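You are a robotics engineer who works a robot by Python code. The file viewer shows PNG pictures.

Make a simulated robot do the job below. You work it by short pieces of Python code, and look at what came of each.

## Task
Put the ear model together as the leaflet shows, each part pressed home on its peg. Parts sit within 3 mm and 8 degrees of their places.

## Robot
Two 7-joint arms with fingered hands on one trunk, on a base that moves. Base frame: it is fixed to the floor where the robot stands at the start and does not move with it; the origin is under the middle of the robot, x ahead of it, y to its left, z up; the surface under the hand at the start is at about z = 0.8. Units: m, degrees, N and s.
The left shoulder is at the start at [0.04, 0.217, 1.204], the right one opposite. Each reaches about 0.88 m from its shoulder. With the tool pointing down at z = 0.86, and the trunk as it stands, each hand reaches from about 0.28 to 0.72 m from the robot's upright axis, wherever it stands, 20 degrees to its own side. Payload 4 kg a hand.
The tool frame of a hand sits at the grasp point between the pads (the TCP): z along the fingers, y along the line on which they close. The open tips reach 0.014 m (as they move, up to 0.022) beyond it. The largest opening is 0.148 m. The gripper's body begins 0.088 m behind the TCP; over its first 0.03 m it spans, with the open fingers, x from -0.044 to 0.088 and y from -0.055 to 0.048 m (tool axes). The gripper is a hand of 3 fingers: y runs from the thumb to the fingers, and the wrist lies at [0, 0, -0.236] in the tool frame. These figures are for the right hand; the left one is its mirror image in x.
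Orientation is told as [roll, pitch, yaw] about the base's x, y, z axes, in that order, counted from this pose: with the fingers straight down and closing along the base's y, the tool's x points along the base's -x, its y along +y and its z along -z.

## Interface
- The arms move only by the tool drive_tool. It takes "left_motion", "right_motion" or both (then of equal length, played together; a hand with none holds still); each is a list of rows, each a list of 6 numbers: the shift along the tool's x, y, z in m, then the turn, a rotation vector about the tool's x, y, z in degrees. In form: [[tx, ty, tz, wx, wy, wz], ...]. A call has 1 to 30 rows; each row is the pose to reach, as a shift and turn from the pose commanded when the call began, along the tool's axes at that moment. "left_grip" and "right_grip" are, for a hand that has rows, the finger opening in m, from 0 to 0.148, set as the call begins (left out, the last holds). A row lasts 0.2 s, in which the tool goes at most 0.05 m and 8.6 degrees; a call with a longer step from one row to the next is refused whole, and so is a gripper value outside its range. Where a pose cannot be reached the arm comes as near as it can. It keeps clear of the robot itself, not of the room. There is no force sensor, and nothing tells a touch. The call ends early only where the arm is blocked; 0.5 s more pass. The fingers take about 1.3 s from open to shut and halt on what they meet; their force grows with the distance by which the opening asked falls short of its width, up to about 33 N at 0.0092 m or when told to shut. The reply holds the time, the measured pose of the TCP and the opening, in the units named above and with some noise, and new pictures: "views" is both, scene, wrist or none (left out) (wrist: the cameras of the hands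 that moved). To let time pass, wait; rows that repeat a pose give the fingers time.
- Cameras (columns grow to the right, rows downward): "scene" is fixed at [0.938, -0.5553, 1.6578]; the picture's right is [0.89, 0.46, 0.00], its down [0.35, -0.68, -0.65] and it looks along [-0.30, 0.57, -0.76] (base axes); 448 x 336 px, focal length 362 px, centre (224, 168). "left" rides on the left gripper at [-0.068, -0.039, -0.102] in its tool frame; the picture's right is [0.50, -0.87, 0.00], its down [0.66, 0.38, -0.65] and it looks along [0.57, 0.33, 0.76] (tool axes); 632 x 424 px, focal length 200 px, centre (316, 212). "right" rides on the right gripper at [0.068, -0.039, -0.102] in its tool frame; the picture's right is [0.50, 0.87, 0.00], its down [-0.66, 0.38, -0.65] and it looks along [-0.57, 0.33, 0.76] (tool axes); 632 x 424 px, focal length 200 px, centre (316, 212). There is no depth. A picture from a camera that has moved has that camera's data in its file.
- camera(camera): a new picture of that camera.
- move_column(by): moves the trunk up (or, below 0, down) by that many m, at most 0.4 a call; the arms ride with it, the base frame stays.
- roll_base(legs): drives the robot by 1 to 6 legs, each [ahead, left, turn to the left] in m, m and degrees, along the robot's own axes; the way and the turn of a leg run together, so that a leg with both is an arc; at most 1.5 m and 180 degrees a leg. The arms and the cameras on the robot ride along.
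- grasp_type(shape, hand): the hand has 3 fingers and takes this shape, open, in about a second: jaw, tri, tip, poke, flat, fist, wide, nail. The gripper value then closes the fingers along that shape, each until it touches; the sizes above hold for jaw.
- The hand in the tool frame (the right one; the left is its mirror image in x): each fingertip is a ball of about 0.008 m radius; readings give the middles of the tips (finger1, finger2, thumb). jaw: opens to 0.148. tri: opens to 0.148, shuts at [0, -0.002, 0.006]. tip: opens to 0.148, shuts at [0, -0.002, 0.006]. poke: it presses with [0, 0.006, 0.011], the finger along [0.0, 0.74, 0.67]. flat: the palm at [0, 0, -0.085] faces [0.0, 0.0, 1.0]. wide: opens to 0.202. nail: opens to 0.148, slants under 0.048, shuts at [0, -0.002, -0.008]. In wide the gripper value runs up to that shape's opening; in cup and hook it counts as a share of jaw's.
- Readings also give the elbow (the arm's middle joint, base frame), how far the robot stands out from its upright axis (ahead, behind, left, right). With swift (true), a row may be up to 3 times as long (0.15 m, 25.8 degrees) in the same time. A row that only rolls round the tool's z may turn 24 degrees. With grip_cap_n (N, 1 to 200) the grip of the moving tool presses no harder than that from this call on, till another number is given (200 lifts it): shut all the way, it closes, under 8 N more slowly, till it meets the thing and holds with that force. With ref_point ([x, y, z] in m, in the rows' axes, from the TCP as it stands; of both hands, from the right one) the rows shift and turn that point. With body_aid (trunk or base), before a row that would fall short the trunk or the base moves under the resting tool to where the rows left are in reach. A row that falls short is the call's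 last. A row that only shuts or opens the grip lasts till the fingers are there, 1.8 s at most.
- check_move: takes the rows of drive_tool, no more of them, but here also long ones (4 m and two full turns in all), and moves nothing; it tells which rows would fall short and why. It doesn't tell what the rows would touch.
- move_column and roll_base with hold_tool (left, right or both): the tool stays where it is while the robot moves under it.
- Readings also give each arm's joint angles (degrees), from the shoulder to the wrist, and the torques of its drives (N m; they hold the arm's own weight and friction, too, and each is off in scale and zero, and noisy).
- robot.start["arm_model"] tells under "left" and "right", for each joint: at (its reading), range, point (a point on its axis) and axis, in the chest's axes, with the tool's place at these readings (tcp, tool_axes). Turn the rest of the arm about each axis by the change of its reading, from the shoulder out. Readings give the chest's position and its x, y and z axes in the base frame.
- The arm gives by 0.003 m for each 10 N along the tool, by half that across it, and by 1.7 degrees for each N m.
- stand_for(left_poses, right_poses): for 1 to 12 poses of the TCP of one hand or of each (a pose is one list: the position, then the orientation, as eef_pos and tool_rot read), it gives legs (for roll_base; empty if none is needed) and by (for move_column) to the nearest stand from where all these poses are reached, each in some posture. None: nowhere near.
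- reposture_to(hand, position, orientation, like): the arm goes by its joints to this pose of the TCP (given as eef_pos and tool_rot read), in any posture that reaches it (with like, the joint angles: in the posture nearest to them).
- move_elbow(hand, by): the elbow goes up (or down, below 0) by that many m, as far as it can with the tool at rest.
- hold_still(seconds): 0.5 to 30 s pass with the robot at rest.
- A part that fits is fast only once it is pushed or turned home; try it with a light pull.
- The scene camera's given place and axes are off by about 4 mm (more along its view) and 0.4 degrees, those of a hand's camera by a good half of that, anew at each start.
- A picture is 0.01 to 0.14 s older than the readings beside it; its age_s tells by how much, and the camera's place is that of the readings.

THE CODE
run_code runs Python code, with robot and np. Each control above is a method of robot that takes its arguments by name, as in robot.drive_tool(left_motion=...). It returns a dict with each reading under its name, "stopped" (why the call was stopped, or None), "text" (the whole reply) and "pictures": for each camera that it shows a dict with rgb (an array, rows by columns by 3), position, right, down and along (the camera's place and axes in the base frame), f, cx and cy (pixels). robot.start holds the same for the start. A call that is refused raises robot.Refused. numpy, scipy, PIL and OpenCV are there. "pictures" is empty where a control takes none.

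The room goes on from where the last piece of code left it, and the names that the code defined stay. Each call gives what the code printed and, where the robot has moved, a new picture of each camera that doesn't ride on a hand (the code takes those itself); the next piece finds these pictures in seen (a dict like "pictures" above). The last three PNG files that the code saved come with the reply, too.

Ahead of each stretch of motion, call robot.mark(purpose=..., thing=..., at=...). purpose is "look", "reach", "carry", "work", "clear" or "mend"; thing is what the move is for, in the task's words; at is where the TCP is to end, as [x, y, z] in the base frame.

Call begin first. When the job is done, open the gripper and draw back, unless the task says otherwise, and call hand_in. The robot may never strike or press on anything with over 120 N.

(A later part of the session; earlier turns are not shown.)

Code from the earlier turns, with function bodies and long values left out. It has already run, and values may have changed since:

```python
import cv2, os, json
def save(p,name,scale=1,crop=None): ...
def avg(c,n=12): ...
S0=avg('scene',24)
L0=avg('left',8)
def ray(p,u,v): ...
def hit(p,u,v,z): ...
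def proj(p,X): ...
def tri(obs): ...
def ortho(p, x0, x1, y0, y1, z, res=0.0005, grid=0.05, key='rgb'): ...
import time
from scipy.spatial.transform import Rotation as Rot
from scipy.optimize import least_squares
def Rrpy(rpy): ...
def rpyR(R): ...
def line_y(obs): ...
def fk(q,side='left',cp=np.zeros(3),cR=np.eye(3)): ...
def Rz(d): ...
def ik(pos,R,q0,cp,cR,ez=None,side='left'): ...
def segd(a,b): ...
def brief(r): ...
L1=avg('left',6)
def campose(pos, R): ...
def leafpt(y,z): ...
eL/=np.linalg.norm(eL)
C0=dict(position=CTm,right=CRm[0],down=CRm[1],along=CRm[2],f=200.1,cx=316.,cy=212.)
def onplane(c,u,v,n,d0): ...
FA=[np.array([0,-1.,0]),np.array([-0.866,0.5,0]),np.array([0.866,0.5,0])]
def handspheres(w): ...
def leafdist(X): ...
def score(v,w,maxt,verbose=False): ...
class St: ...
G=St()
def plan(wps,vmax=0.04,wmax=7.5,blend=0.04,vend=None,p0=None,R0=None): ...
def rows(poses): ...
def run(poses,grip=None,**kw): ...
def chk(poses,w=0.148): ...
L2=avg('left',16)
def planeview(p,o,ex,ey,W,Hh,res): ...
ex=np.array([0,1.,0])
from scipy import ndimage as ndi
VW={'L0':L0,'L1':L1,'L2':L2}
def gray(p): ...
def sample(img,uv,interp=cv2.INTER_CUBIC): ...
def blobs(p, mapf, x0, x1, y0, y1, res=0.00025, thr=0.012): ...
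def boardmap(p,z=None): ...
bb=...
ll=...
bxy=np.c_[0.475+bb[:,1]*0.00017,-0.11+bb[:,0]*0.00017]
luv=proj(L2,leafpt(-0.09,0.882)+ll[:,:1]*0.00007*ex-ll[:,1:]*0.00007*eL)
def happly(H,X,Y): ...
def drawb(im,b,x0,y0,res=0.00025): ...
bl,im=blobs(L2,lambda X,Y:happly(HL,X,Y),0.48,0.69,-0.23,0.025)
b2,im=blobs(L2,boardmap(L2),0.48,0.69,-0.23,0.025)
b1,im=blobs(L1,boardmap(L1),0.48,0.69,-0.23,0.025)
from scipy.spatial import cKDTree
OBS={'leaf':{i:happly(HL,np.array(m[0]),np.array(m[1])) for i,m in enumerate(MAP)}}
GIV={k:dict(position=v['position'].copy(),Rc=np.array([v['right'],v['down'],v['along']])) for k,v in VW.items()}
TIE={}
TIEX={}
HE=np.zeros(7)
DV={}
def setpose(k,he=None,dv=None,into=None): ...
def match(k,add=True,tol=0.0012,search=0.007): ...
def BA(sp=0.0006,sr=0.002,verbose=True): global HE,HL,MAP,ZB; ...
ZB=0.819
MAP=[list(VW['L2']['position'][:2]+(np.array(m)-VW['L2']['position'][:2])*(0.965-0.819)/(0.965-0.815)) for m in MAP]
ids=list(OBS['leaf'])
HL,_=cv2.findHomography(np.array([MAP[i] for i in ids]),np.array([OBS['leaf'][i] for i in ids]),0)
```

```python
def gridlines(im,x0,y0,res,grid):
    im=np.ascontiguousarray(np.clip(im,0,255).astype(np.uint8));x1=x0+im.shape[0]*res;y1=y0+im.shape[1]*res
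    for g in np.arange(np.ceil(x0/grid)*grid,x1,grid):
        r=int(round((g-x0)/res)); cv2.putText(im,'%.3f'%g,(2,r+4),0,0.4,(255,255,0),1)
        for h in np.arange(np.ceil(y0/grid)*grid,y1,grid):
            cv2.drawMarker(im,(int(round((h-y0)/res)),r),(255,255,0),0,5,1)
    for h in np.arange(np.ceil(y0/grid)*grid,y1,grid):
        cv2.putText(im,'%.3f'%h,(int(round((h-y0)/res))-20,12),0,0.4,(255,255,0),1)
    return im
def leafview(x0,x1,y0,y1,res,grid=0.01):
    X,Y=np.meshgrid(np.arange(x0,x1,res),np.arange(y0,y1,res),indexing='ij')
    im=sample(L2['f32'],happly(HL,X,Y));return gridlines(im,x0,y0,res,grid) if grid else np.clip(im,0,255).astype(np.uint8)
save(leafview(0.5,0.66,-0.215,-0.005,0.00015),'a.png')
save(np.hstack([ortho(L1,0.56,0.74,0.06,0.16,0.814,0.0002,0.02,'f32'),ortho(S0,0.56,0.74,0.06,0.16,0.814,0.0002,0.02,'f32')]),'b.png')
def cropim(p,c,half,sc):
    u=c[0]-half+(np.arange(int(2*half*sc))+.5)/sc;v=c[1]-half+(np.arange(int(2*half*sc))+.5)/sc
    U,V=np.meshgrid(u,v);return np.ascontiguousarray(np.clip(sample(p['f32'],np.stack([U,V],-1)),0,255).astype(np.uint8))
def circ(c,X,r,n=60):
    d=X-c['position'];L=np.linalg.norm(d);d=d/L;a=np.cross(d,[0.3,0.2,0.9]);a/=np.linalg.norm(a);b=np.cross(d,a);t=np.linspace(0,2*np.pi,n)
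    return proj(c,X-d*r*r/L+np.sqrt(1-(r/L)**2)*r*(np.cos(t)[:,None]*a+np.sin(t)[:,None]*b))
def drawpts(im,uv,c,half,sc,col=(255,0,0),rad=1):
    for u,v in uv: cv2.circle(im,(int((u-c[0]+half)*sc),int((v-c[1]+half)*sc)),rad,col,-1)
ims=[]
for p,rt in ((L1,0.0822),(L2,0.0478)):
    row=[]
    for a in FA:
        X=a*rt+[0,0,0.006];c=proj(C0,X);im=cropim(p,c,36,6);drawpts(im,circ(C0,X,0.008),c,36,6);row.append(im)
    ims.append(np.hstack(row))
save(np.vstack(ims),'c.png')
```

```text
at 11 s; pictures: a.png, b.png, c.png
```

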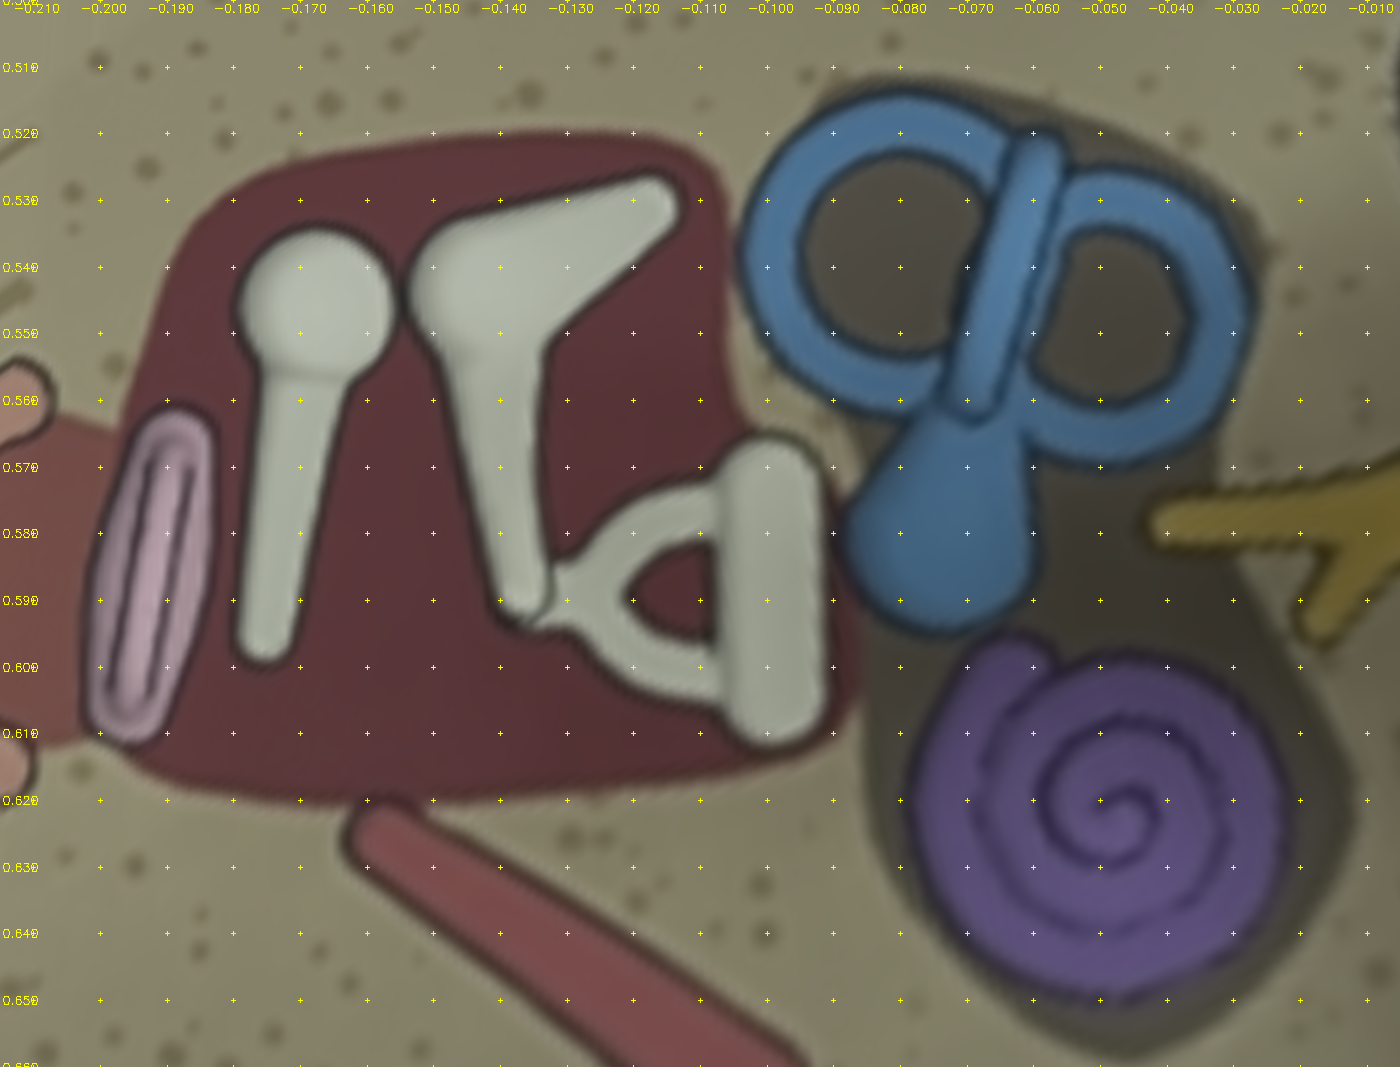

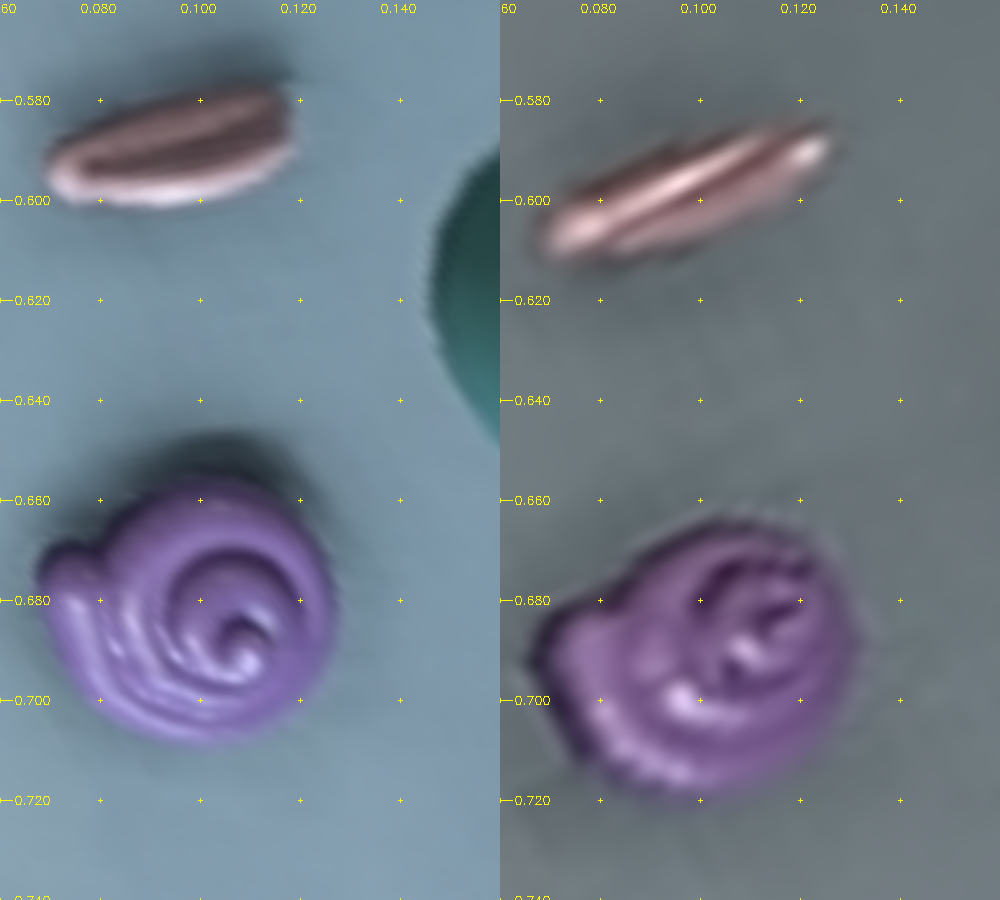

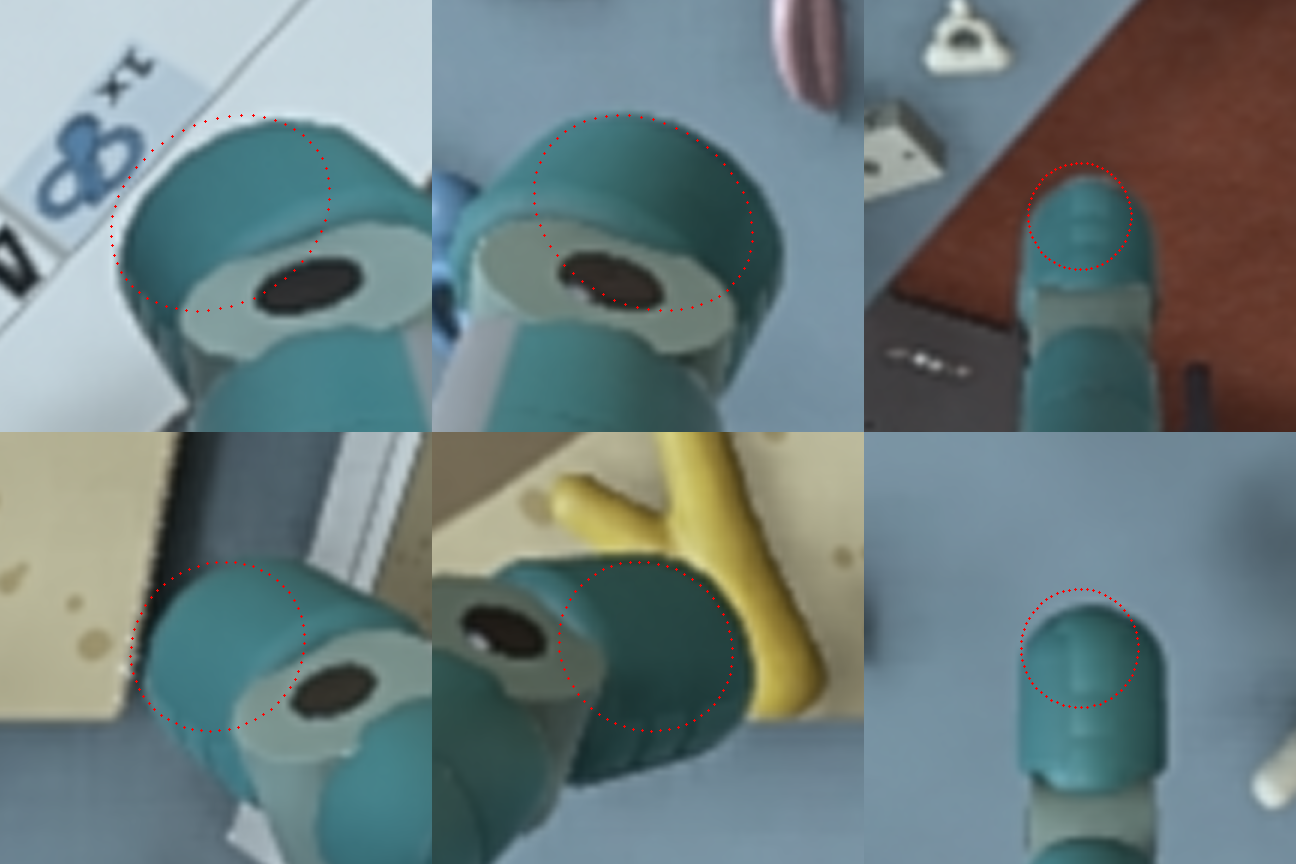

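```python
print(tri([(L0,436/2,528/2),(L1,483/2,620/2)]))
print(tri([(L1,745/2,464/2),(S0,121.6,78.6)]))
print('eardrum top',tri([(L1,120+592/7,690/7),(L2,513/2,465/2)]))
def view(k,n=12):
    p=avg('left',n);VW[k]=p;GIV[k]=dict(position=p['position'].copy(),Rc=np.array([p['right'],p['down'],p['along']]),cmd=(G.p.copy(),G.R.copy()),r=G.r);setpose(k,into=p);return p
GIV['L2'].update(cmd=(G.p.copy(),G.R.copy()),r=G.r)
pl=plan([([0.58,0.035,0.905],-53),([0.68,0.102,0.885],-43)],blend=0.06);chk(pl,0.08)
robot.mark(purpose='reach',thing='cochlea',at=[0.68,0.102,0.82])
r=run(pl)
L3=view('L3');save(L3,'l.png',2)
```

```text
(array([0.38724623, 0.31490659, 1.07271645]), [array([ 0.01, -0.94]), array([0.11, 0.42])])
(array([0.3429273 , 0.01192722, 1.09855965]), [array([-1.79, -0.44]), array([-0.67, -0.17])])
eardrum top (array([0.60147609, 0.09980988, 0.80333047]), [array([-0.05, -0.03]), array([ 0.08, -0.01])])
7 every row is in reach
left fingertips at the last pose, as now bent (base frame): [[0.727, 0.092, 0.879], [0.667, 0.147, 0.879], [0.648, 0.067, 0.879]]
min leaflet clearance 0.05562288459536021
t 12.9 stopped None pos [0.6787, 0.1028, 0.8846] rot [-0.2, -0.1, -43.2] w 0.0793 elbow [0.4517, 0.2613, 1.1841]
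  q [72.0, 48.4, -83.9, 59.6, -123.9, 92.4, -119.6] tq [17.78, 1.41, 6.1, -2.2, 0.08, -0.29, -0.19] chest [-0.0311, -0.0029, 1.2635] base [-0.0318, -0.0023, -30.0]
  cmd [0.68  0.102 0.885] [  0.   0. -43.] tips [[-0.0409, 0.0245, 0.0064], [0.0409, 0.0229, 0.0057], [0.0004, -0.0481, 0.0056]]
at 13 s; pictures: scene, l.png
```

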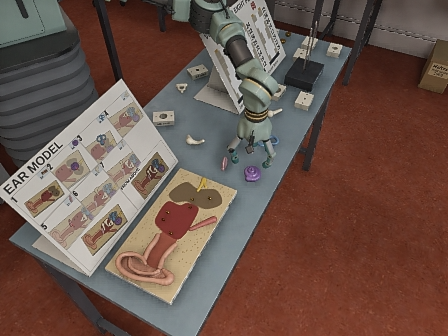

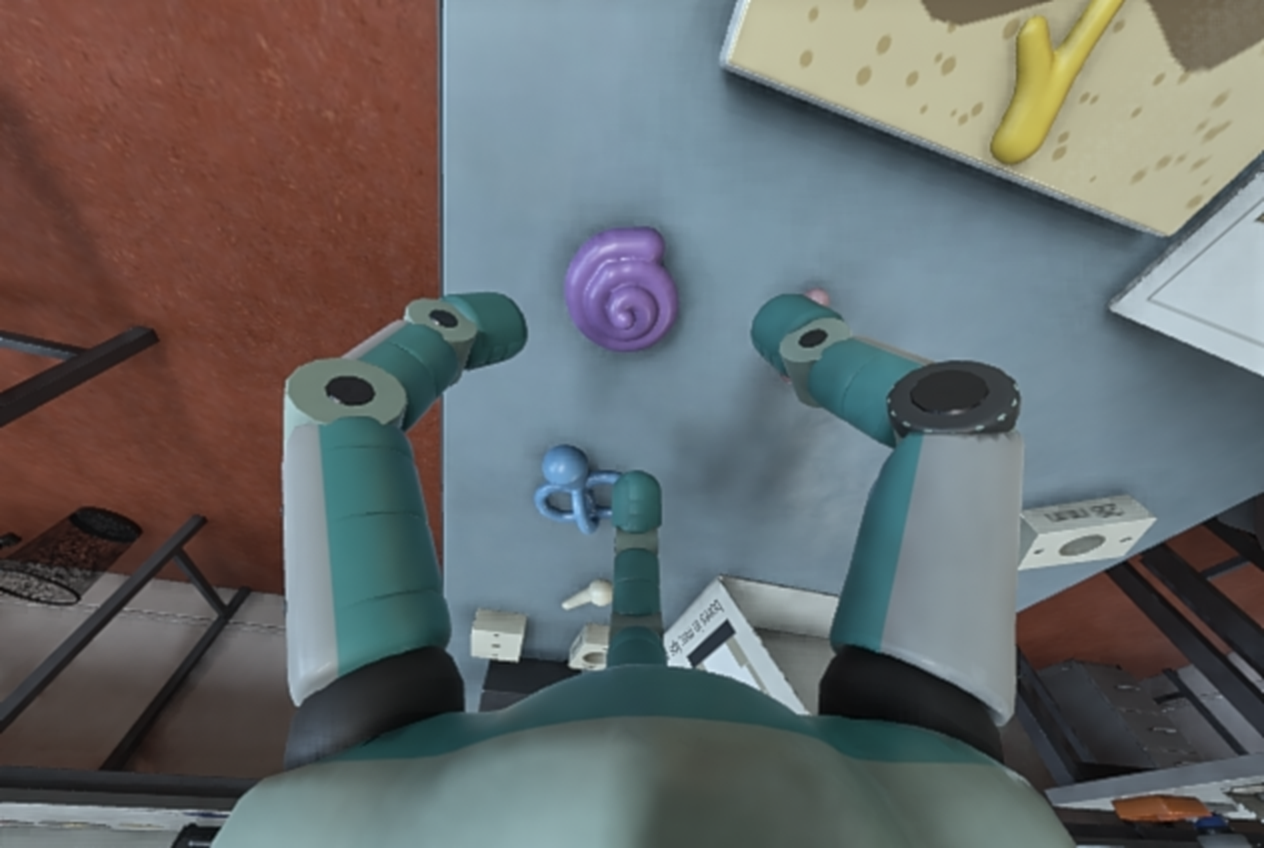

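```python
match('L3')
TIE['leaf_br']={'L1':(569/2,219/2),'L3':(1110/2,308/2)}
TIE['v_corner']={'L0':(412/2,119/2),'L1':(431/2,394/2),'L3':(719/2,576/2)}
TIE['v_foot']={'L0':(564/2,328/2),'L1':(562/2,446/2)}
BA()
save(np.hstack([cropim(L3,(385,30),40,8),cropim(L3,(575,130),40,8)]),'a.png')
save(cropim(L3,(311,144),40,14),'b.png')
```

```text
L3 blobs 30 matched 25 shift [0.002 0.002]
HE [-0.43 -1.13 -0.99 -3.72  5.17  4.32  0.04] sd [1.11 1.57 1.69 2.07 2.14 2.23 0.49] ZB 0.81966 2.11
leaf 93 med 0.0 
L0 0 med None [ 0.29 -0.   -0.1   0.18  1.34  0.41]
L1 42 med 0.056 [ 0.02  0.18 -0.    0.15  0.13 -1.21]
L2 39 med 0.039 [-0.32 -0.56  0.53  0.63  0.01  0.76]
L3 28 med 0.037 [-0.03  0.54 -0.43 -1.42  0.75  0.07]
leaf_br [0.4623 0.0387 0.805 ] [[-0.1, 0.2], [0.0, -0.1]]
v_corner [0.5328 0.3256 0.8037] [[-0.0, 0.0], [0.4, -0.4], [-0.2, 0.3]]
v_foot [0.3424 0.3285 0.8031] [[-0.1, -0.2], [0.3, 0.3]]
at 13 s; pictures: a.png, b.png
```

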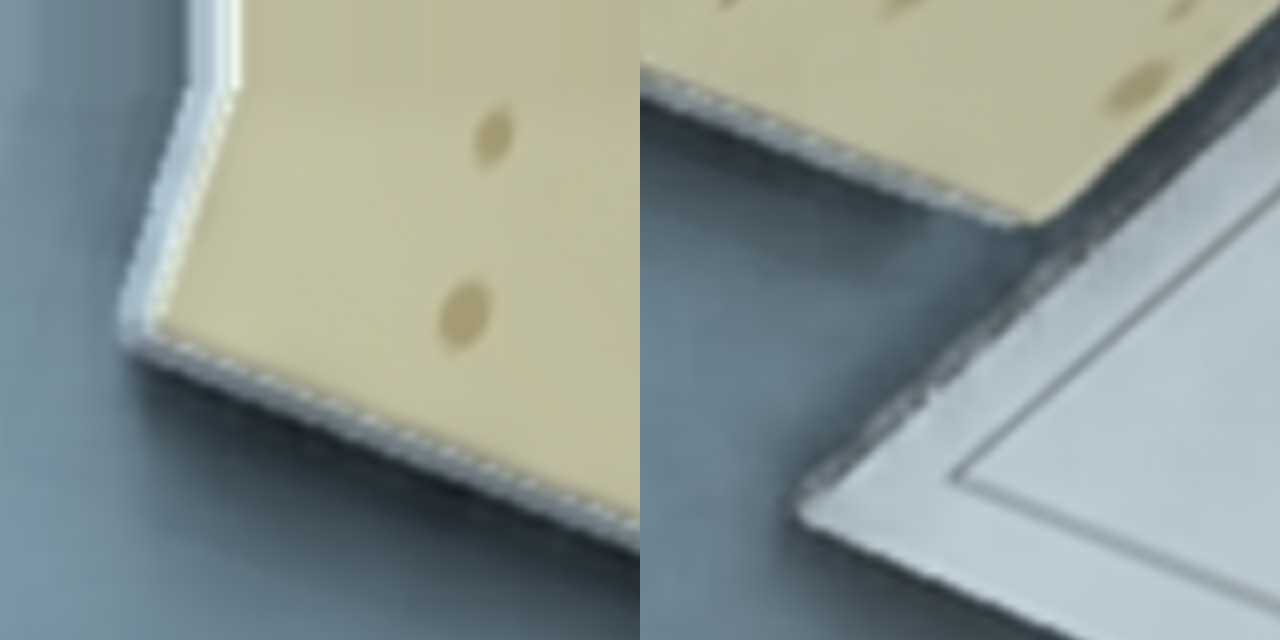

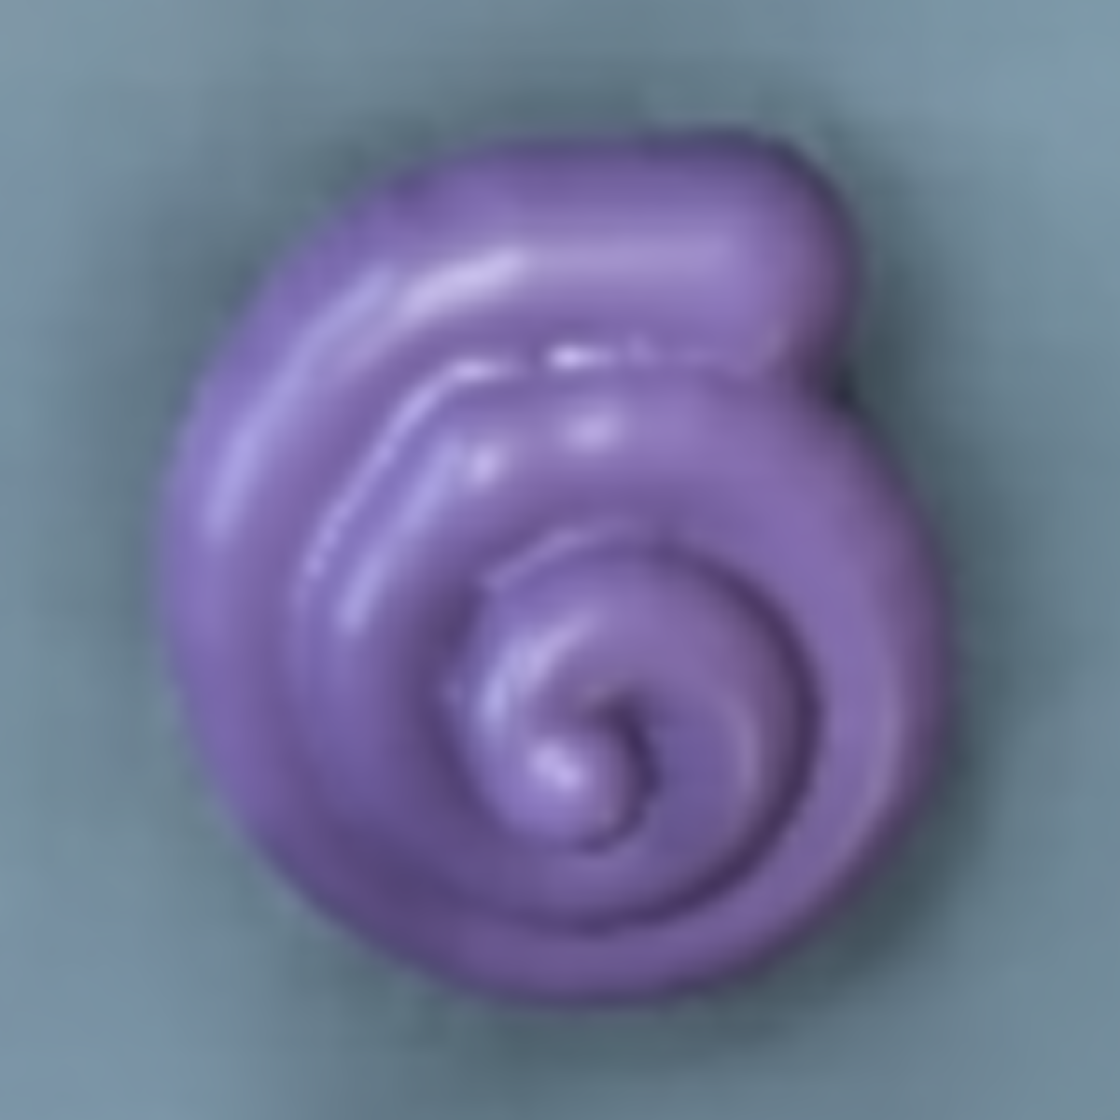

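```python
def pegpts(q):
    x,y,yaw,a,b,h,ch,cz=q;R=Rz(yaw);o=[]
    for (aa,bb,z) in ((a,b,0),(a,b,h-cz),(a-ch,b-ch,h)):
        o+= [np.array([x,y,ZB+z])+R@[sx*aa,sy*bb,0] for sx,sy in ((-1,-1),(-1,1),(1,1),(1,-1))]
    return np.array(o)
def drawpeg(p,q,half=12,sc=24):
    V=pegpts(q);uv=proj(p,V);c=uv.mean(0);im=cropim(p,c,half,sc);P=np.int32((uv-c+half)*sc)
    for l in range(3):
        for i in range(4):
            cv2.line(im,tuple(P[l*4+i]),tuple(P[l*4+(i+1)%4]),(0,255,255) if l else (255,0,0),1)
            if l<2: cv2.line(im,tuple(P[l*4+i]),tuple(P[l*4+4+i]),(0,255,0),1)
    return im
def z12(u,v): return np.array([150+u/12,15+v/12])
po={0:[(0,z12(1088,172)),(1,z12(1104,303)),(4,z12(1045,167)),(5,z12(1074,309)),(7,z12(846,163)),(6,z12(878,308)),(8,z12(1018,222)),(9,z12(1027,268)),(10,z12(885,268))],
    1:[(0,z12(393,830)),(1,z12(430,935)),(4,z12(338,840)),(5,z12(378,952)),(7,z12(165,845)),(6,z12(207,952)),(8,z12(315,893)),(9,z12(328,928)),(10,z12(208,928))]}
def f(x):
    e=[]
    for k in (0,1):
        V=proj(L2,pegpts([x[2*k],x[2*k+1],1.0,*x[4:]]))
        e+=[V[i]-uv for i,uv in po[k]]
    return np.concatenate(e)
s=least_squares(f,[0.58,-0.073,0.62,-0.046,0.0045,0.0024,0.008,0.0015,0.002],x_scale=0.001);print(np.round(s.x,4),np.round(s.fun,1))
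PEG={'canals':[*s.x[0:2],1.0,*s.x[4:]],'cochlea':[*s.x[2:4],1.0,*s.x[4:]]}
save(np.hstack([drawpeg(L2,PEG[k]) for k in PEG]),'a.png')
im=leafview(0.56,0.66,-0.1,0.0,0.0001)
for k,q in PEG.items():
    V=pegpts(q)[:4];cv2.polylines(im,[np.int32(np.c_[(V[:,1]+0.1)/0.0001,(V[:,0]-0.56)/0.0001])],True,(0,255,255),1)
save(im,'b.png')
save(ortho(L2,0.56,0.66,-0.1,0.0,ZB+0.004,0.0001,0.01,'f32'),'c.png')
```

```text
[ 0.5811 -0.0749  0.6227 -0.0489  0.0044  0.0023  0.0064  0.0014  0.0012] [-0.4  0.1  0.3  0.5  0.3  0.1  0.1  0.  -0.2  0.4 -0.2  0.1 -0.2 -0.8
 -0.1 -0.2  0.3 -0.2 -0.   0.1  0.  -0.2  0.2  0.7  0.2  0.1 -0.1  0.2
  0.1  0.1 -0.3 -0.6 -0.1 -0.2  0.1 -0.2]
at 13 s; pictures: a.png, b.png, c.png
```

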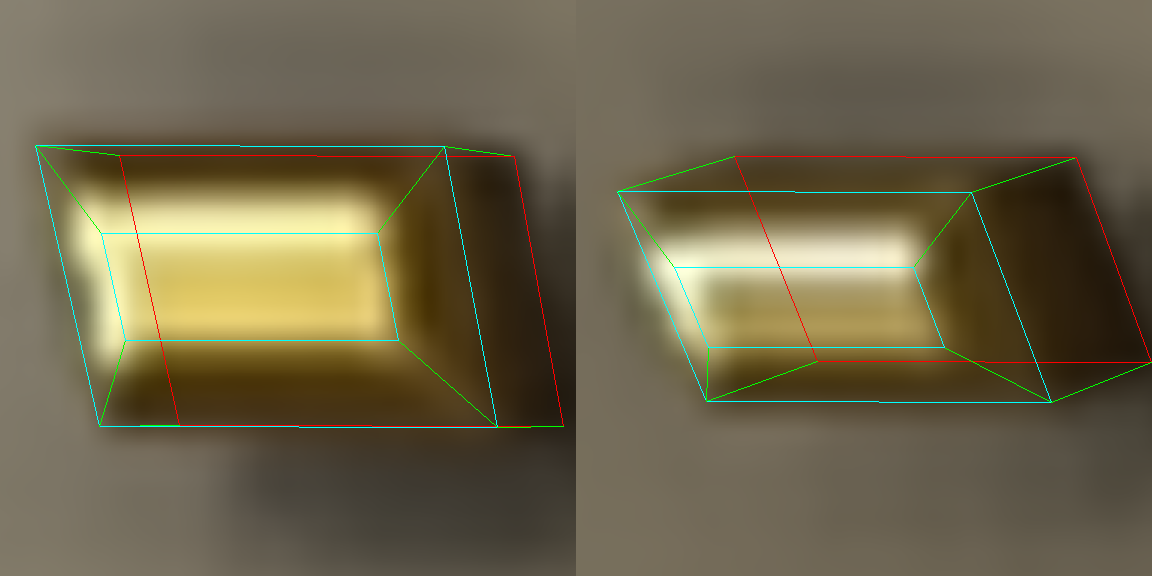

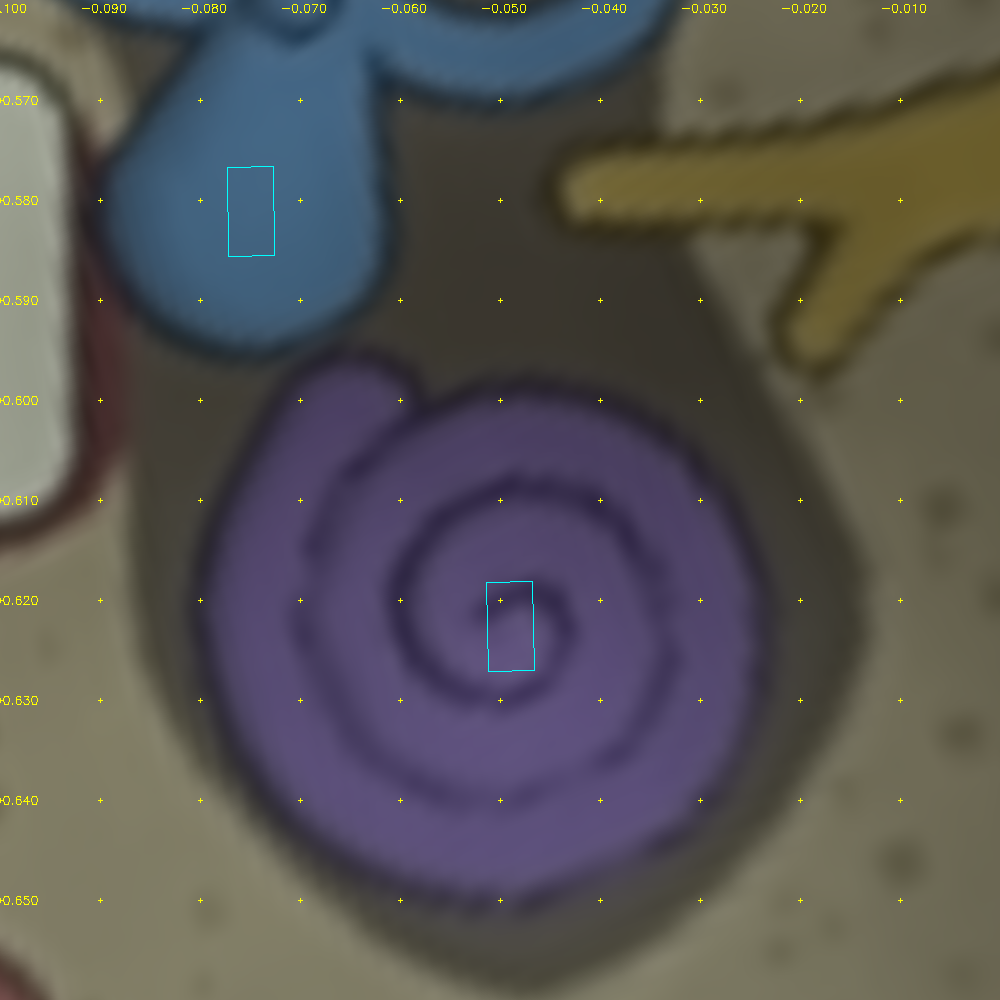

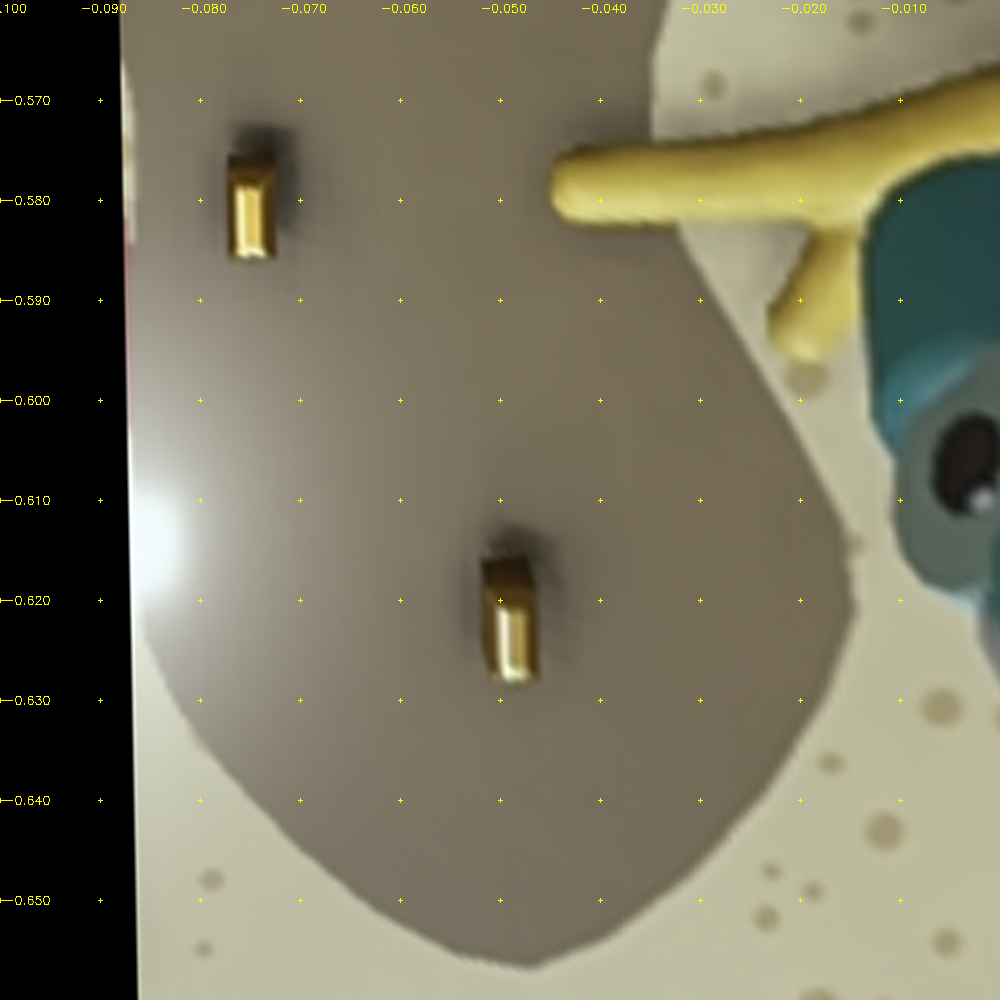

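```python
def leafcam(cx,cy,half=0.06,res=0.00033):
    n=int(2*half/res);g=(np.arange(n)+0.5-n/2)*res
    X,Y=np.meshgrid(cx+g,cy+g,indexing='ij');im=sample(L2['f32'],happly(HL,X,Y))
    return dict(f32=im,position=np.array([0,0,100.]),right=np.array([0,1.,0]),down=np.array([1.,0,0]),along=np.array([0,0,-1.]),f=100/res,cx=n/2,cy=n/2,leaf=True)
def rays(c,uv):
    d=((uv[:,0]-c['cx'])/c['f'])[:,None]*c['right']+((uv[:,1]-c['cy'])/c['f'])[:,None]*c['down']+c['along']
    return d/np.linalg.norm(d,axis=1)[:,None]
def sdist(c,D,S):
    # signed distance of rays D to the spheres S (n x 4), m
    O=S[:,:3]-c['position'];n=np.linalg.norm(O,axis=1);U=O/n[:,None]
    d=np.linalg.norm(np.cross(D[:,None,:],U[None]),axis=2)*n[None]
    return d-S[None,:,3]
def silh(c,S,step=1.0,n=48):
    uv=[];nr=[]
    for s in S:
        q=circ(c,s[:3],s[3],n+1)[:-1];q2=circ(c,s[:3],s[3]*1.05,n+1)[:-1];t=np.roll(q,-1,0)-np.roll(q,1,0);nn=np.c_[t[:,1],-t[:,0]];nn*=np.sign((nn*(q2-q)).sum(1))[:,None]
        uv.append(q);nr.append(nn/np.linalg.norm(nn,axis=1)[:,None])
    uv=np.vstack(uv);nr=np.vstack(nr)
    d=np.concatenate([sdist(c,rays(c,uv[i:i+3000]),S).min(1) for i in range(0,len(uv),3000)]);k=d>-1.2e-5;uv=uv[k];nr=nr[k]
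    T=cKDTree(uv);keep=[];dead=np.zeros(len(uv),bool)
    for i in range(len(uv)):
        if not dead[i]: keep.append(i);dead[T.query_ball_point(uv[i],step)]=True
    return uv[keep],nr[keep]
def isfinger(col):
    r,g,b=col[...,0],col[...,1],col[...,2]
    return (g>r*1.32)&(np.abs(b/np.maximum(g,1)-1.02)<0.13)
def edges(c,S,kind,rng=3.0,excl=None):
    uv,nr=silh(c,S,0.9 if not c.get('leaf') else 2.0)
    Hh,W=c['f32'].shape[:2];k=(uv>3).all(1)&(uv[:,0]<W-3)&(uv[:,1]<Hh-3);uv=uv[k];nr=nr[k]
    if c.get('leaf'): rng=rng*1.5
    t=np.arange(-rng-1.5,rng+1.51,0.125);pr=sample(c['f32'],uv[:,None]+t[None,:,None]*nr[:,None])
    if c.get('leaf'):
        g=-ndi.gaussian_filter1d(pr.sum(2),6,axis=1,order=1)
    else:
        F=FEAT[kind](pr);g=-ndi.gaussian_filter1d(F,3,axis=1,order=1)
    gw=g*np.exp(-0.5*(t/(rng*0.9))**2)*(np.abs(t)<=rng)
    j=gw.argmax(1);ar=np.arange(len(j))
    for _ in range(4): j=np.clip(j+(g[ar,np.minimum(j+1,len(t)-1)]>g[ar,j]).astype(int)-(g[ar,np.maximum(j-1,0)]>g[ar,j]).astype(int),1,len(t)-2)
    st=g[ar,j];E=uv+t[j][:,None]*nr;ok=(st>0.3*np.percentile(st,70))&(np.abs(t[j])<rng)
    if not c.get('leaf'):
        for o in (-1.5,0,1.5,2.5): ok&=~isfinger(sample(c['f32'],E+o*nr))
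        if c.get('occ') is not None: ok&=sample(c['occ'].astype(np.float32),E,cv2.INTER_LINEAR)<0.01
    if excl is not None: ok&=~excl(E)
    return E[ok]
FEAT={'cochlea':lambda p:(p[...,0]*0.6+p[...,2]*0.4-p[...,1])/(p.sum(-1)/3+25)}
def place(S,q):
    # q: x,y,z,yaw(deg)[,tilt x,tilt y (deg)]
    R=Rz(q[3])
    if len(q)>4: R=Rot.from_rotvec([q[4],q[5],0],degrees=True).as_matrix()@R
    return np.c_[S[:,:3]@R.T+np.array(q[:3]),S[:,3]]
def overlay(c,S,E=None,size=560):
    uv,_=silh(c,S,0.7);cc=(uv.max(0)+uv.min(0))/2;half=np.ceil((uv.max(0)-uv.min(0)).max()/2+7);sc=size/(2*half)
    im=cropim(c,cc,half,sc);drawpts(im,uv,cc,half,sc,(255,0,0),1)
    if E is not None: drawpts(im,E,cc,half,sc,(255,255,0),1)
    return cv2.resize(im,(size,size))
def tile(ims,n=3):
    ims=list(ims)
    while len(ims)%n: ims.append(np.zeros_like(ims[0]))
    return np.vstack([np.hstack(ims[i:i+n]) for i in range(0,len(ims),n)])
def chain(pts,step=0.0012):
    pts=np.array(pts,float);o=[]
    for a,b,n in zip(pts[:-1],pts[1:],step if np.ndim(step) else [step]*len(pts)):
        o+=[a+(b-a)*t for t in np.arange(n)/n]
    return np.array(o+[pts[-1]])
def m_cochlea(m):
    # mm; origin at the peg, z over the support
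    cx,cy,r0,r1,r2,a0,a1,z0,z1,z2,ex_,ey,ez,ea,th0=m
    th=np.linspace(th0,1120,150);u=(th-260)/360
    rho=np.maximum(r0+r1*u+r2*u*u,1.5);a=a0+a1*u;z=z0+z1*u+z2*u*u
    S=np.c_[cx+rho*np.cos(np.radians(th)),cy+rho*np.sin(np.radians(th)),z,a]
    return np.vstack([chain([[ex_,ey,ez,ea],S[0]],[16])[:-1],S])/1000
PART={}
PART['cochlea']=dict(fn=m_cochlea,m=np.array([0,0,24,-9.5,0,6.8,-1.2,7,7,0,-21,-15.5,7,6.3,262.]),sd=np.array([1.5,1.5,3,3,1,1,1,2,3,1,3,3,2,1,6]),kind='cochlea')
PART['cochlea']['m0']=PART['cochlea']['m'].copy()
PART['cochlea']['leaf']=leafcam(*PEG['cochlea'][:2],0.045)
ZT=0.801
q=[0.6815,0.101,ZT,41.5]
S=m_cochlea(PART['cochlea']['m'])
save(tile([overlay(PART['cochlea']['leaf'],S),overlay(L1,place(S,q)),overlay(L3,place(S,q))]),'a.png')
```

```text
at 13 s; pictures: a.png
```

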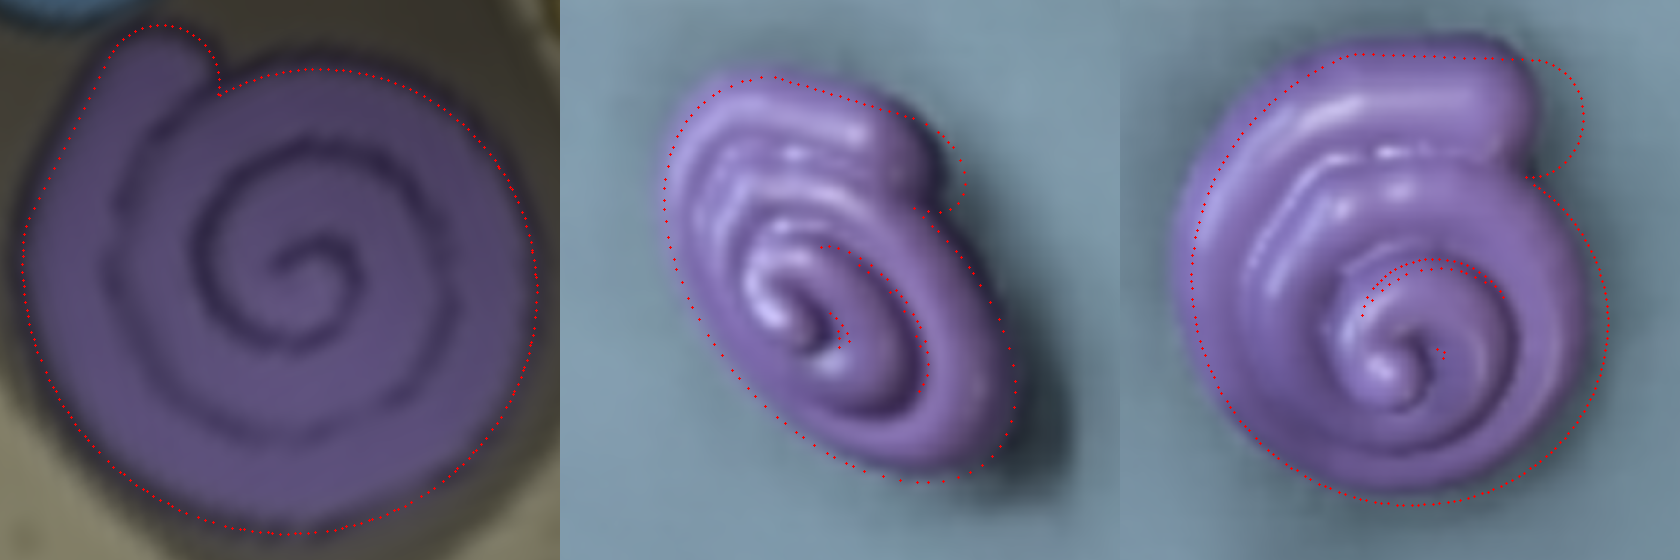

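```python
def m_cochlea(m):
    cx,cy,r0,r1,r2,a0,a1,z0,z1,z2,ex_,ey,ez,ea,th0=m
    th=np.r_[np.linspace(th0,700,90),np.linspace(710,1120,30)];u=(th-260)/360
    rho=np.maximum(r0+r1*u+r2*u*u,1.5);a=a0+a1*u;z=z0+z1*u+z2*u*u
    S=np.c_[cx+rho*np.cos(np.radians(th)),cy+rho*np.sin(np.radians(th)),z,a]
    fill=[[cx+9*np.cos(t),cy+9*np.sin(t),11,8] for t in np.arange(6)*np.pi/3]+[[cx,cy,13,10]]
    return np.vstack([chain([[ex_,ey,ez,ea],S[0]],[12])[:-1],S,fill])/1000
PART['cochlea']['fn']=m_cochlea
def fitpart(name,groups,qs,qsd,iters=(4,3,2,1.5),shape=True,show='a.png',useleaf=True,wl=1.0):
    """groups: list of lists of cameras sharing a pose; qs: poses; qsd: prior sd of the poses"""
    Pt=PART[name];m=Pt['m'].copy();dl=Pt.get('dl',0.6);qs=[np.array(q,float) for q in qs];q0=[q.copy() for q in qs]
    sc=lambda q:np.array([1000.]*3+[1.]*(len(q)-3))
    nm=len(m)+1 if shape else 0
    for rng in iters:
        S=Pt['fn'](m);data=[]
        if shape and useleaf:
            S2=S.copy();S2[:,3]-=dl/1000;E=edges(Pt['leaf'],S2,Pt['kind'],rng,Pt.get('excl'));data.append((-1,Pt['leaf'],E,rays(Pt['leaf'],E),0.0003*np.sqrt(2)/wl))
        for gi,g in enumerate(groups):
            for c in g:
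                Sw=place(S,qs[gi]);E=edges(c,Sw,Pt['kind'],rng)
                if len(E): data.append((gi,c,E,rays(c,E),0.25*np.sqrt(3)*((Sw[:,:3].mean(0)-c['position'])@c['along'])/c['f']))
        def unpack(x):
            mm,d_=(x[:nm-1],x[nm-1]) if shape else (m,dl);o=nm;Q=[]
            for q in qs: Q.append(x[o:o+len(q)]/sc(q));o+=len(q)
            return mm,d_,Q
        def f(x,det=False):
            mm,d_,Q=unpack(x);S=Pt['fn'](mm);e=[];info=[]
            for gi,c,E,D,sg in data:
                d=sdist(c,D,S).min(1)+d_/1000 if gi<0 else sdist(c,D,place(S,Q[gi])).min(1)
                info.append((len(d),round(float(np.median(np.abs(d)))*1000,2)));d=d/sg;e.append(d/(1+d*d)**0.3)
            if det: return info
            if shape: e+=[(mm-Pt['m0'])/Pt['sd'],[(d_-0.6)/0.3]]
            for q,qq,sd in zip(Q,q0,qsd): e.append((q-qq)/np.array(sd))
            return np.concatenate(e)
        x0=np.concatenate(([m,[dl]] if shape else [])+[q*sc(q) for q in qs])
        s=least_squares(f,x0,method='lm',diff_step=None,max_nfev=len(x0)*15);m,dl,qs=unpack(s.x)
    sd=np.sqrt(np.diag(np.linalg.pinv(s.jac.T@s.jac)))
    if shape: Pt['m']=np.array(m);Pt['dl']=dl;print('m',np.round(m,1).tolist(),'dl',round(dl,2))
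    print('res',f(s.x,True));o=nm
    for q in qs: print('pose',np.round(q[:3],4),np.round(q[3:],1),'sd',np.round(sd[o:o+len(q)],2));o+=len(q)
    S=Pt['fn'](m);print('z range',np.round([(S[:,2]-S[:,3]).min(),(S[:,2]+S[:,3]).max()],4))
    if show: save(tile([overlay(c,S if gi<0 else place(S,qs[gi]),E) for gi,c,E,D,sg in data],min(3,len(data))),show)
    return qs
t0=time.time()
qc,=fitpart('cochlea',[[L1,L3]],[[0.6835,0.100,ZT,46]],[[0.01,0.01,0.0002,20]]);print(time.time()-t0)
```

```text
m [-0.8, -0.2, 24.4, -9.5, -0.2, 6.7, -0.9, 4.8, 4.9, -0.2, -19.0, -16.2, 5.6, 8.1, 257.0] dl 1.14
res [(188, 0.14), (77, 0.21), (146, 0.12)]
pose [0.6843 0.102  0.801 ] [46.2] sd [0.08 0.13 0.2  0.46]
z range [-0.0024  0.023 ]
11.820511817932129
at 13 s; pictures: a.png
```

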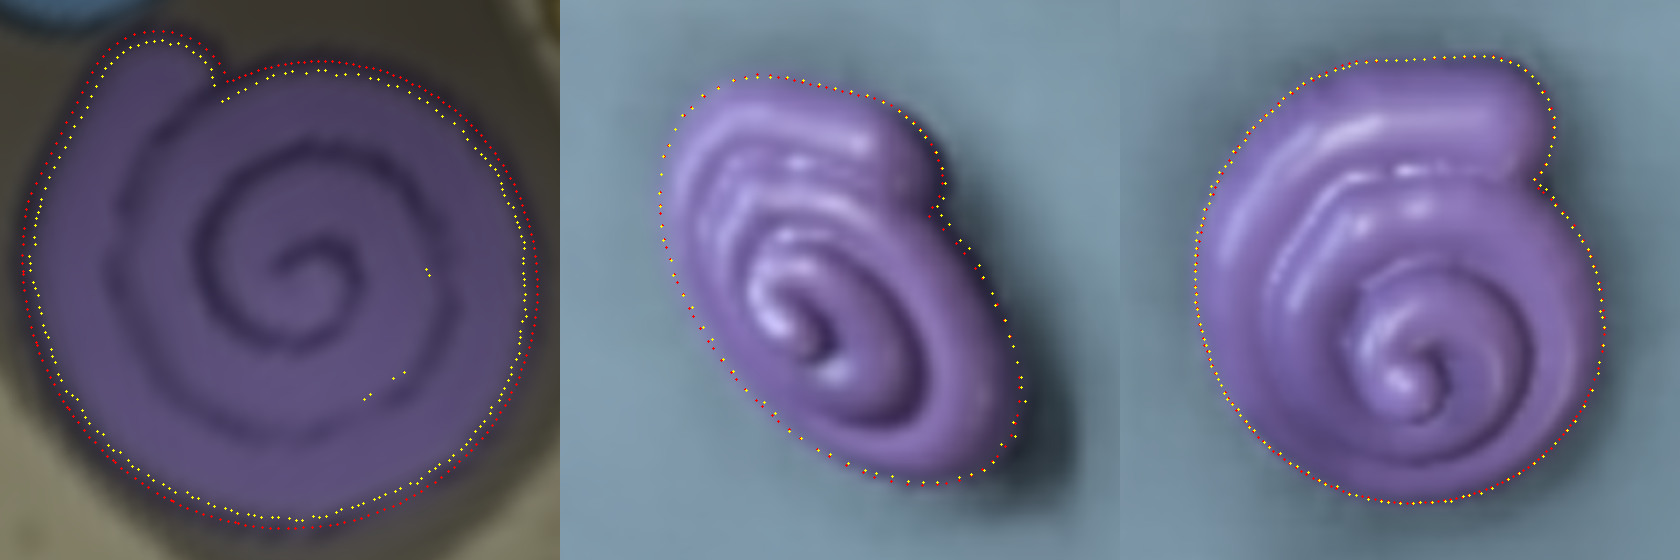

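```python
def edgeline(p,x,y0,y1,z,sg):
    ys=np.linspace(y0,y1,30);t=np.arange(-0.012,0.012,0.0001)
    X=np.stack(np.broadcast_arrays(x+t[None],ys[:,None],z),-1);pr=sample(p['f32'],proj(p,X))
    F=(pr[...,0]-pr[...,2])/(pr.sum(-1)/3+20);g=sg*ndi.gaussian_filter1d(F,5,axis=1,order=1)
    xe=x+t[g.argmax(1)];c=np.polyfit(ys,xe,1)
    return np.round([np.median(xe),c[0],np.polyval(c,0.1),np.std(xe-np.polyval(c,ys)),(np.median(xe)-p['position'][0])/(p['position'][2]-z)],4)
print('far L1',edgeline(L1,0.77,0.0,0.3,0.801,1));print('far L2',edgeline(L2,0.77,0.0,0.12,0.801,1));print('far L3',edgeline(L3,0.77,0.01,0.3,0.801,1))
print('near L0',edgeline(L0,0.21,0.2,0.45,0.801,-1));print('near L1',edgeline(L1,0.21,0.22,0.45,0.801,-1));print('near L3',edgeline(L3,0.21,0.17,0.3,0.801,-1))
def contacts(S,c,yaw,zc,rt=0.008,r0=0.07):
    # close the three tips radially from centre c at tip-centre height zc; gives radius and contact normal
    out=[]
    for az in (yaw-90,yaw+30,yaw+150):
        d=np.array([np.cos(np.radians(az)),np.sin(np.radians(az)),0]);rr=np.arange(r0,0.004,-0.0001)
        X=np.array([c[0],c[1],zc])+rr[:,None]*d;D=np.linalg.norm(X[:,None]-S[None,:,:3],axis=2)-S[None,:,3]-rt
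        k=np.argmax(D.min(1)<0);j=D[k].argmin();n=X[k]-S[j,:3];n/=np.linalg.norm(n)
        out.append((round(rr[k]*1000,1),'side',round((np.degrees(np.arctan2(n[1],n[0]))-az+180)%360-180),'up',round(np.degrees(np.arcsin(n[2])))))
    return out
S=m_cochlea(PART['cochlea']['m'])
for yaw in (-80,-86,-92): print(yaw,contacts(S,[0.001,-0.002],yaw,0.0095))
```

```text
far L1 [0.7701 0.011  0.7692 0.0009 0.7234]
far L2 [7.6830e-01 9.0000e-03 7.6880e-01 3.0000e-04 1.4153e+00]
far L3 [0.7707 0.003  0.7706 0.0027 0.3611]
near L0 [ 2.088e-01  5.200e-03  2.077e-01  6.000e-04 -7.038e-01]
near L1 [ 2.077e-01  2.000e-04  2.076e-01  8.000e-04 -5.812e-01]
near L3 [ 2.0950e-01  1.4000e-02  2.0730e-01  1.3000e-03 -2.6463e+00]
-80 [(np.float64(33.7), 'side', -42, 'up', 14), (np.float64(34.4), 'side', 6, 'up', 17), (np.float64(35.0), 'side', -4, 'up', 10)]
-86 [(np.float64(32.2), 'side', 6, 'up', 4), (np.float64(34.6), 'side', 6, 'up', 17), (np.float64(34.9), 'side', 1, 'up', 11)]
-92 [(np.float64(32.6), 'side', 4, 'up', 4), (np.float64(34.9), 'side', 5, 'up', 17), (np.float64(34.8), 'side', 0, 'up', 11)]
at 13 s; pictures: none, as the robot has not moved
```

```python
ZT=0.7997
CTm=np.array([-0.0785*0.8660254,-0.0785*0.5,-0.102]);_c,_s=0.7567,np.sqrt(1-0.7567**2);_i=np.array([0.8660254,0.5,0])
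CRm=np.array([[0.5,-0.8660254,0],_i*_c+[0,0,-_s],_i*_s+[0,0,_c]])
def toolcam(he=None):
    he=HE if he is None else he;R=Rot.from_rotvec(he[3:6]).as_matrix()@CRm
    return dict(position=CTm+CRm.T@he[:3],right=R[0],down=R[1],along=R[2],f=200.1*(1+he[6]),cx=316.,cy=212.)
def toolpose(c):
    t=toolcam();R=np.array([c['right'],c['down'],c['along']]).T@np.array([t['right'],t['down'],t['along']])
    return c['position']-R@t['position'],R
def midu(p,v0,v1):
    o=[]
    for v in range(v0,v1):
        u=np.arange(298,338,0.1);pr=sample(p['f32'],np.c_[u,np.full_like(u,v+.5)]);F=(pr[:,1]-pr[:,0])/(pr.sum(1)/3+20);g=ndi.gaussian_filter1d(F,5,order=1)
        o.append((u[g[:130].argmax()]+u[270+g[270:].argmin()])/2)
    return np.round([np.median(o),np.std(o)],2)
print(midu(L0,268,276),midu(L1,268,276),midu(L2,247,260),midu(L3,247,260),midu(L0,290,305),midu(L2,280,300))
for k in ('L2','L3'):
    p,R=toolpose(VW[k]);print(k,np.round(p-GIV[k]['cmd'][0],4),np.round(rpyR(R)-rpyR(GIV[k]['cmd'][1]),2),np.round(np.array(GIV[k]['r']['left_eef_pos'])-GIV[k]['cmd'][0],4))
print(proj(toolcam(),np.array([_i*0.0822+[0,0,0.0],_i*0.0478+[0,0,0.0],_i*0.07+[0,0,-0.035]])))
```

```text
[3.1533e+02 1.0000e-01] [3.1738e+02 6.0000e-02] [3.182e+02 5.000e-02] [3.1825e+02 2.9000e-01] [3.1425e+02 5.0000e-02] [3.1808e+02 5.0000e-02]
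L2 [ 0.0001 -0.0016  0.0016] [-0.18  0.14  0.09] [ 0.     -0.0017  0.002 ]
L3 [-0.0003  0.0005  0.0004] [-0.1  -0.09 -0.12] [-0.0013  0.0008 -0.0004]
[[317.23792961 274.02573787]
 [317.40614397 250.13974593]
 [317.20639245 306.6589672 ]]
at 13 s; pictures: none, as the robot has not moved
```

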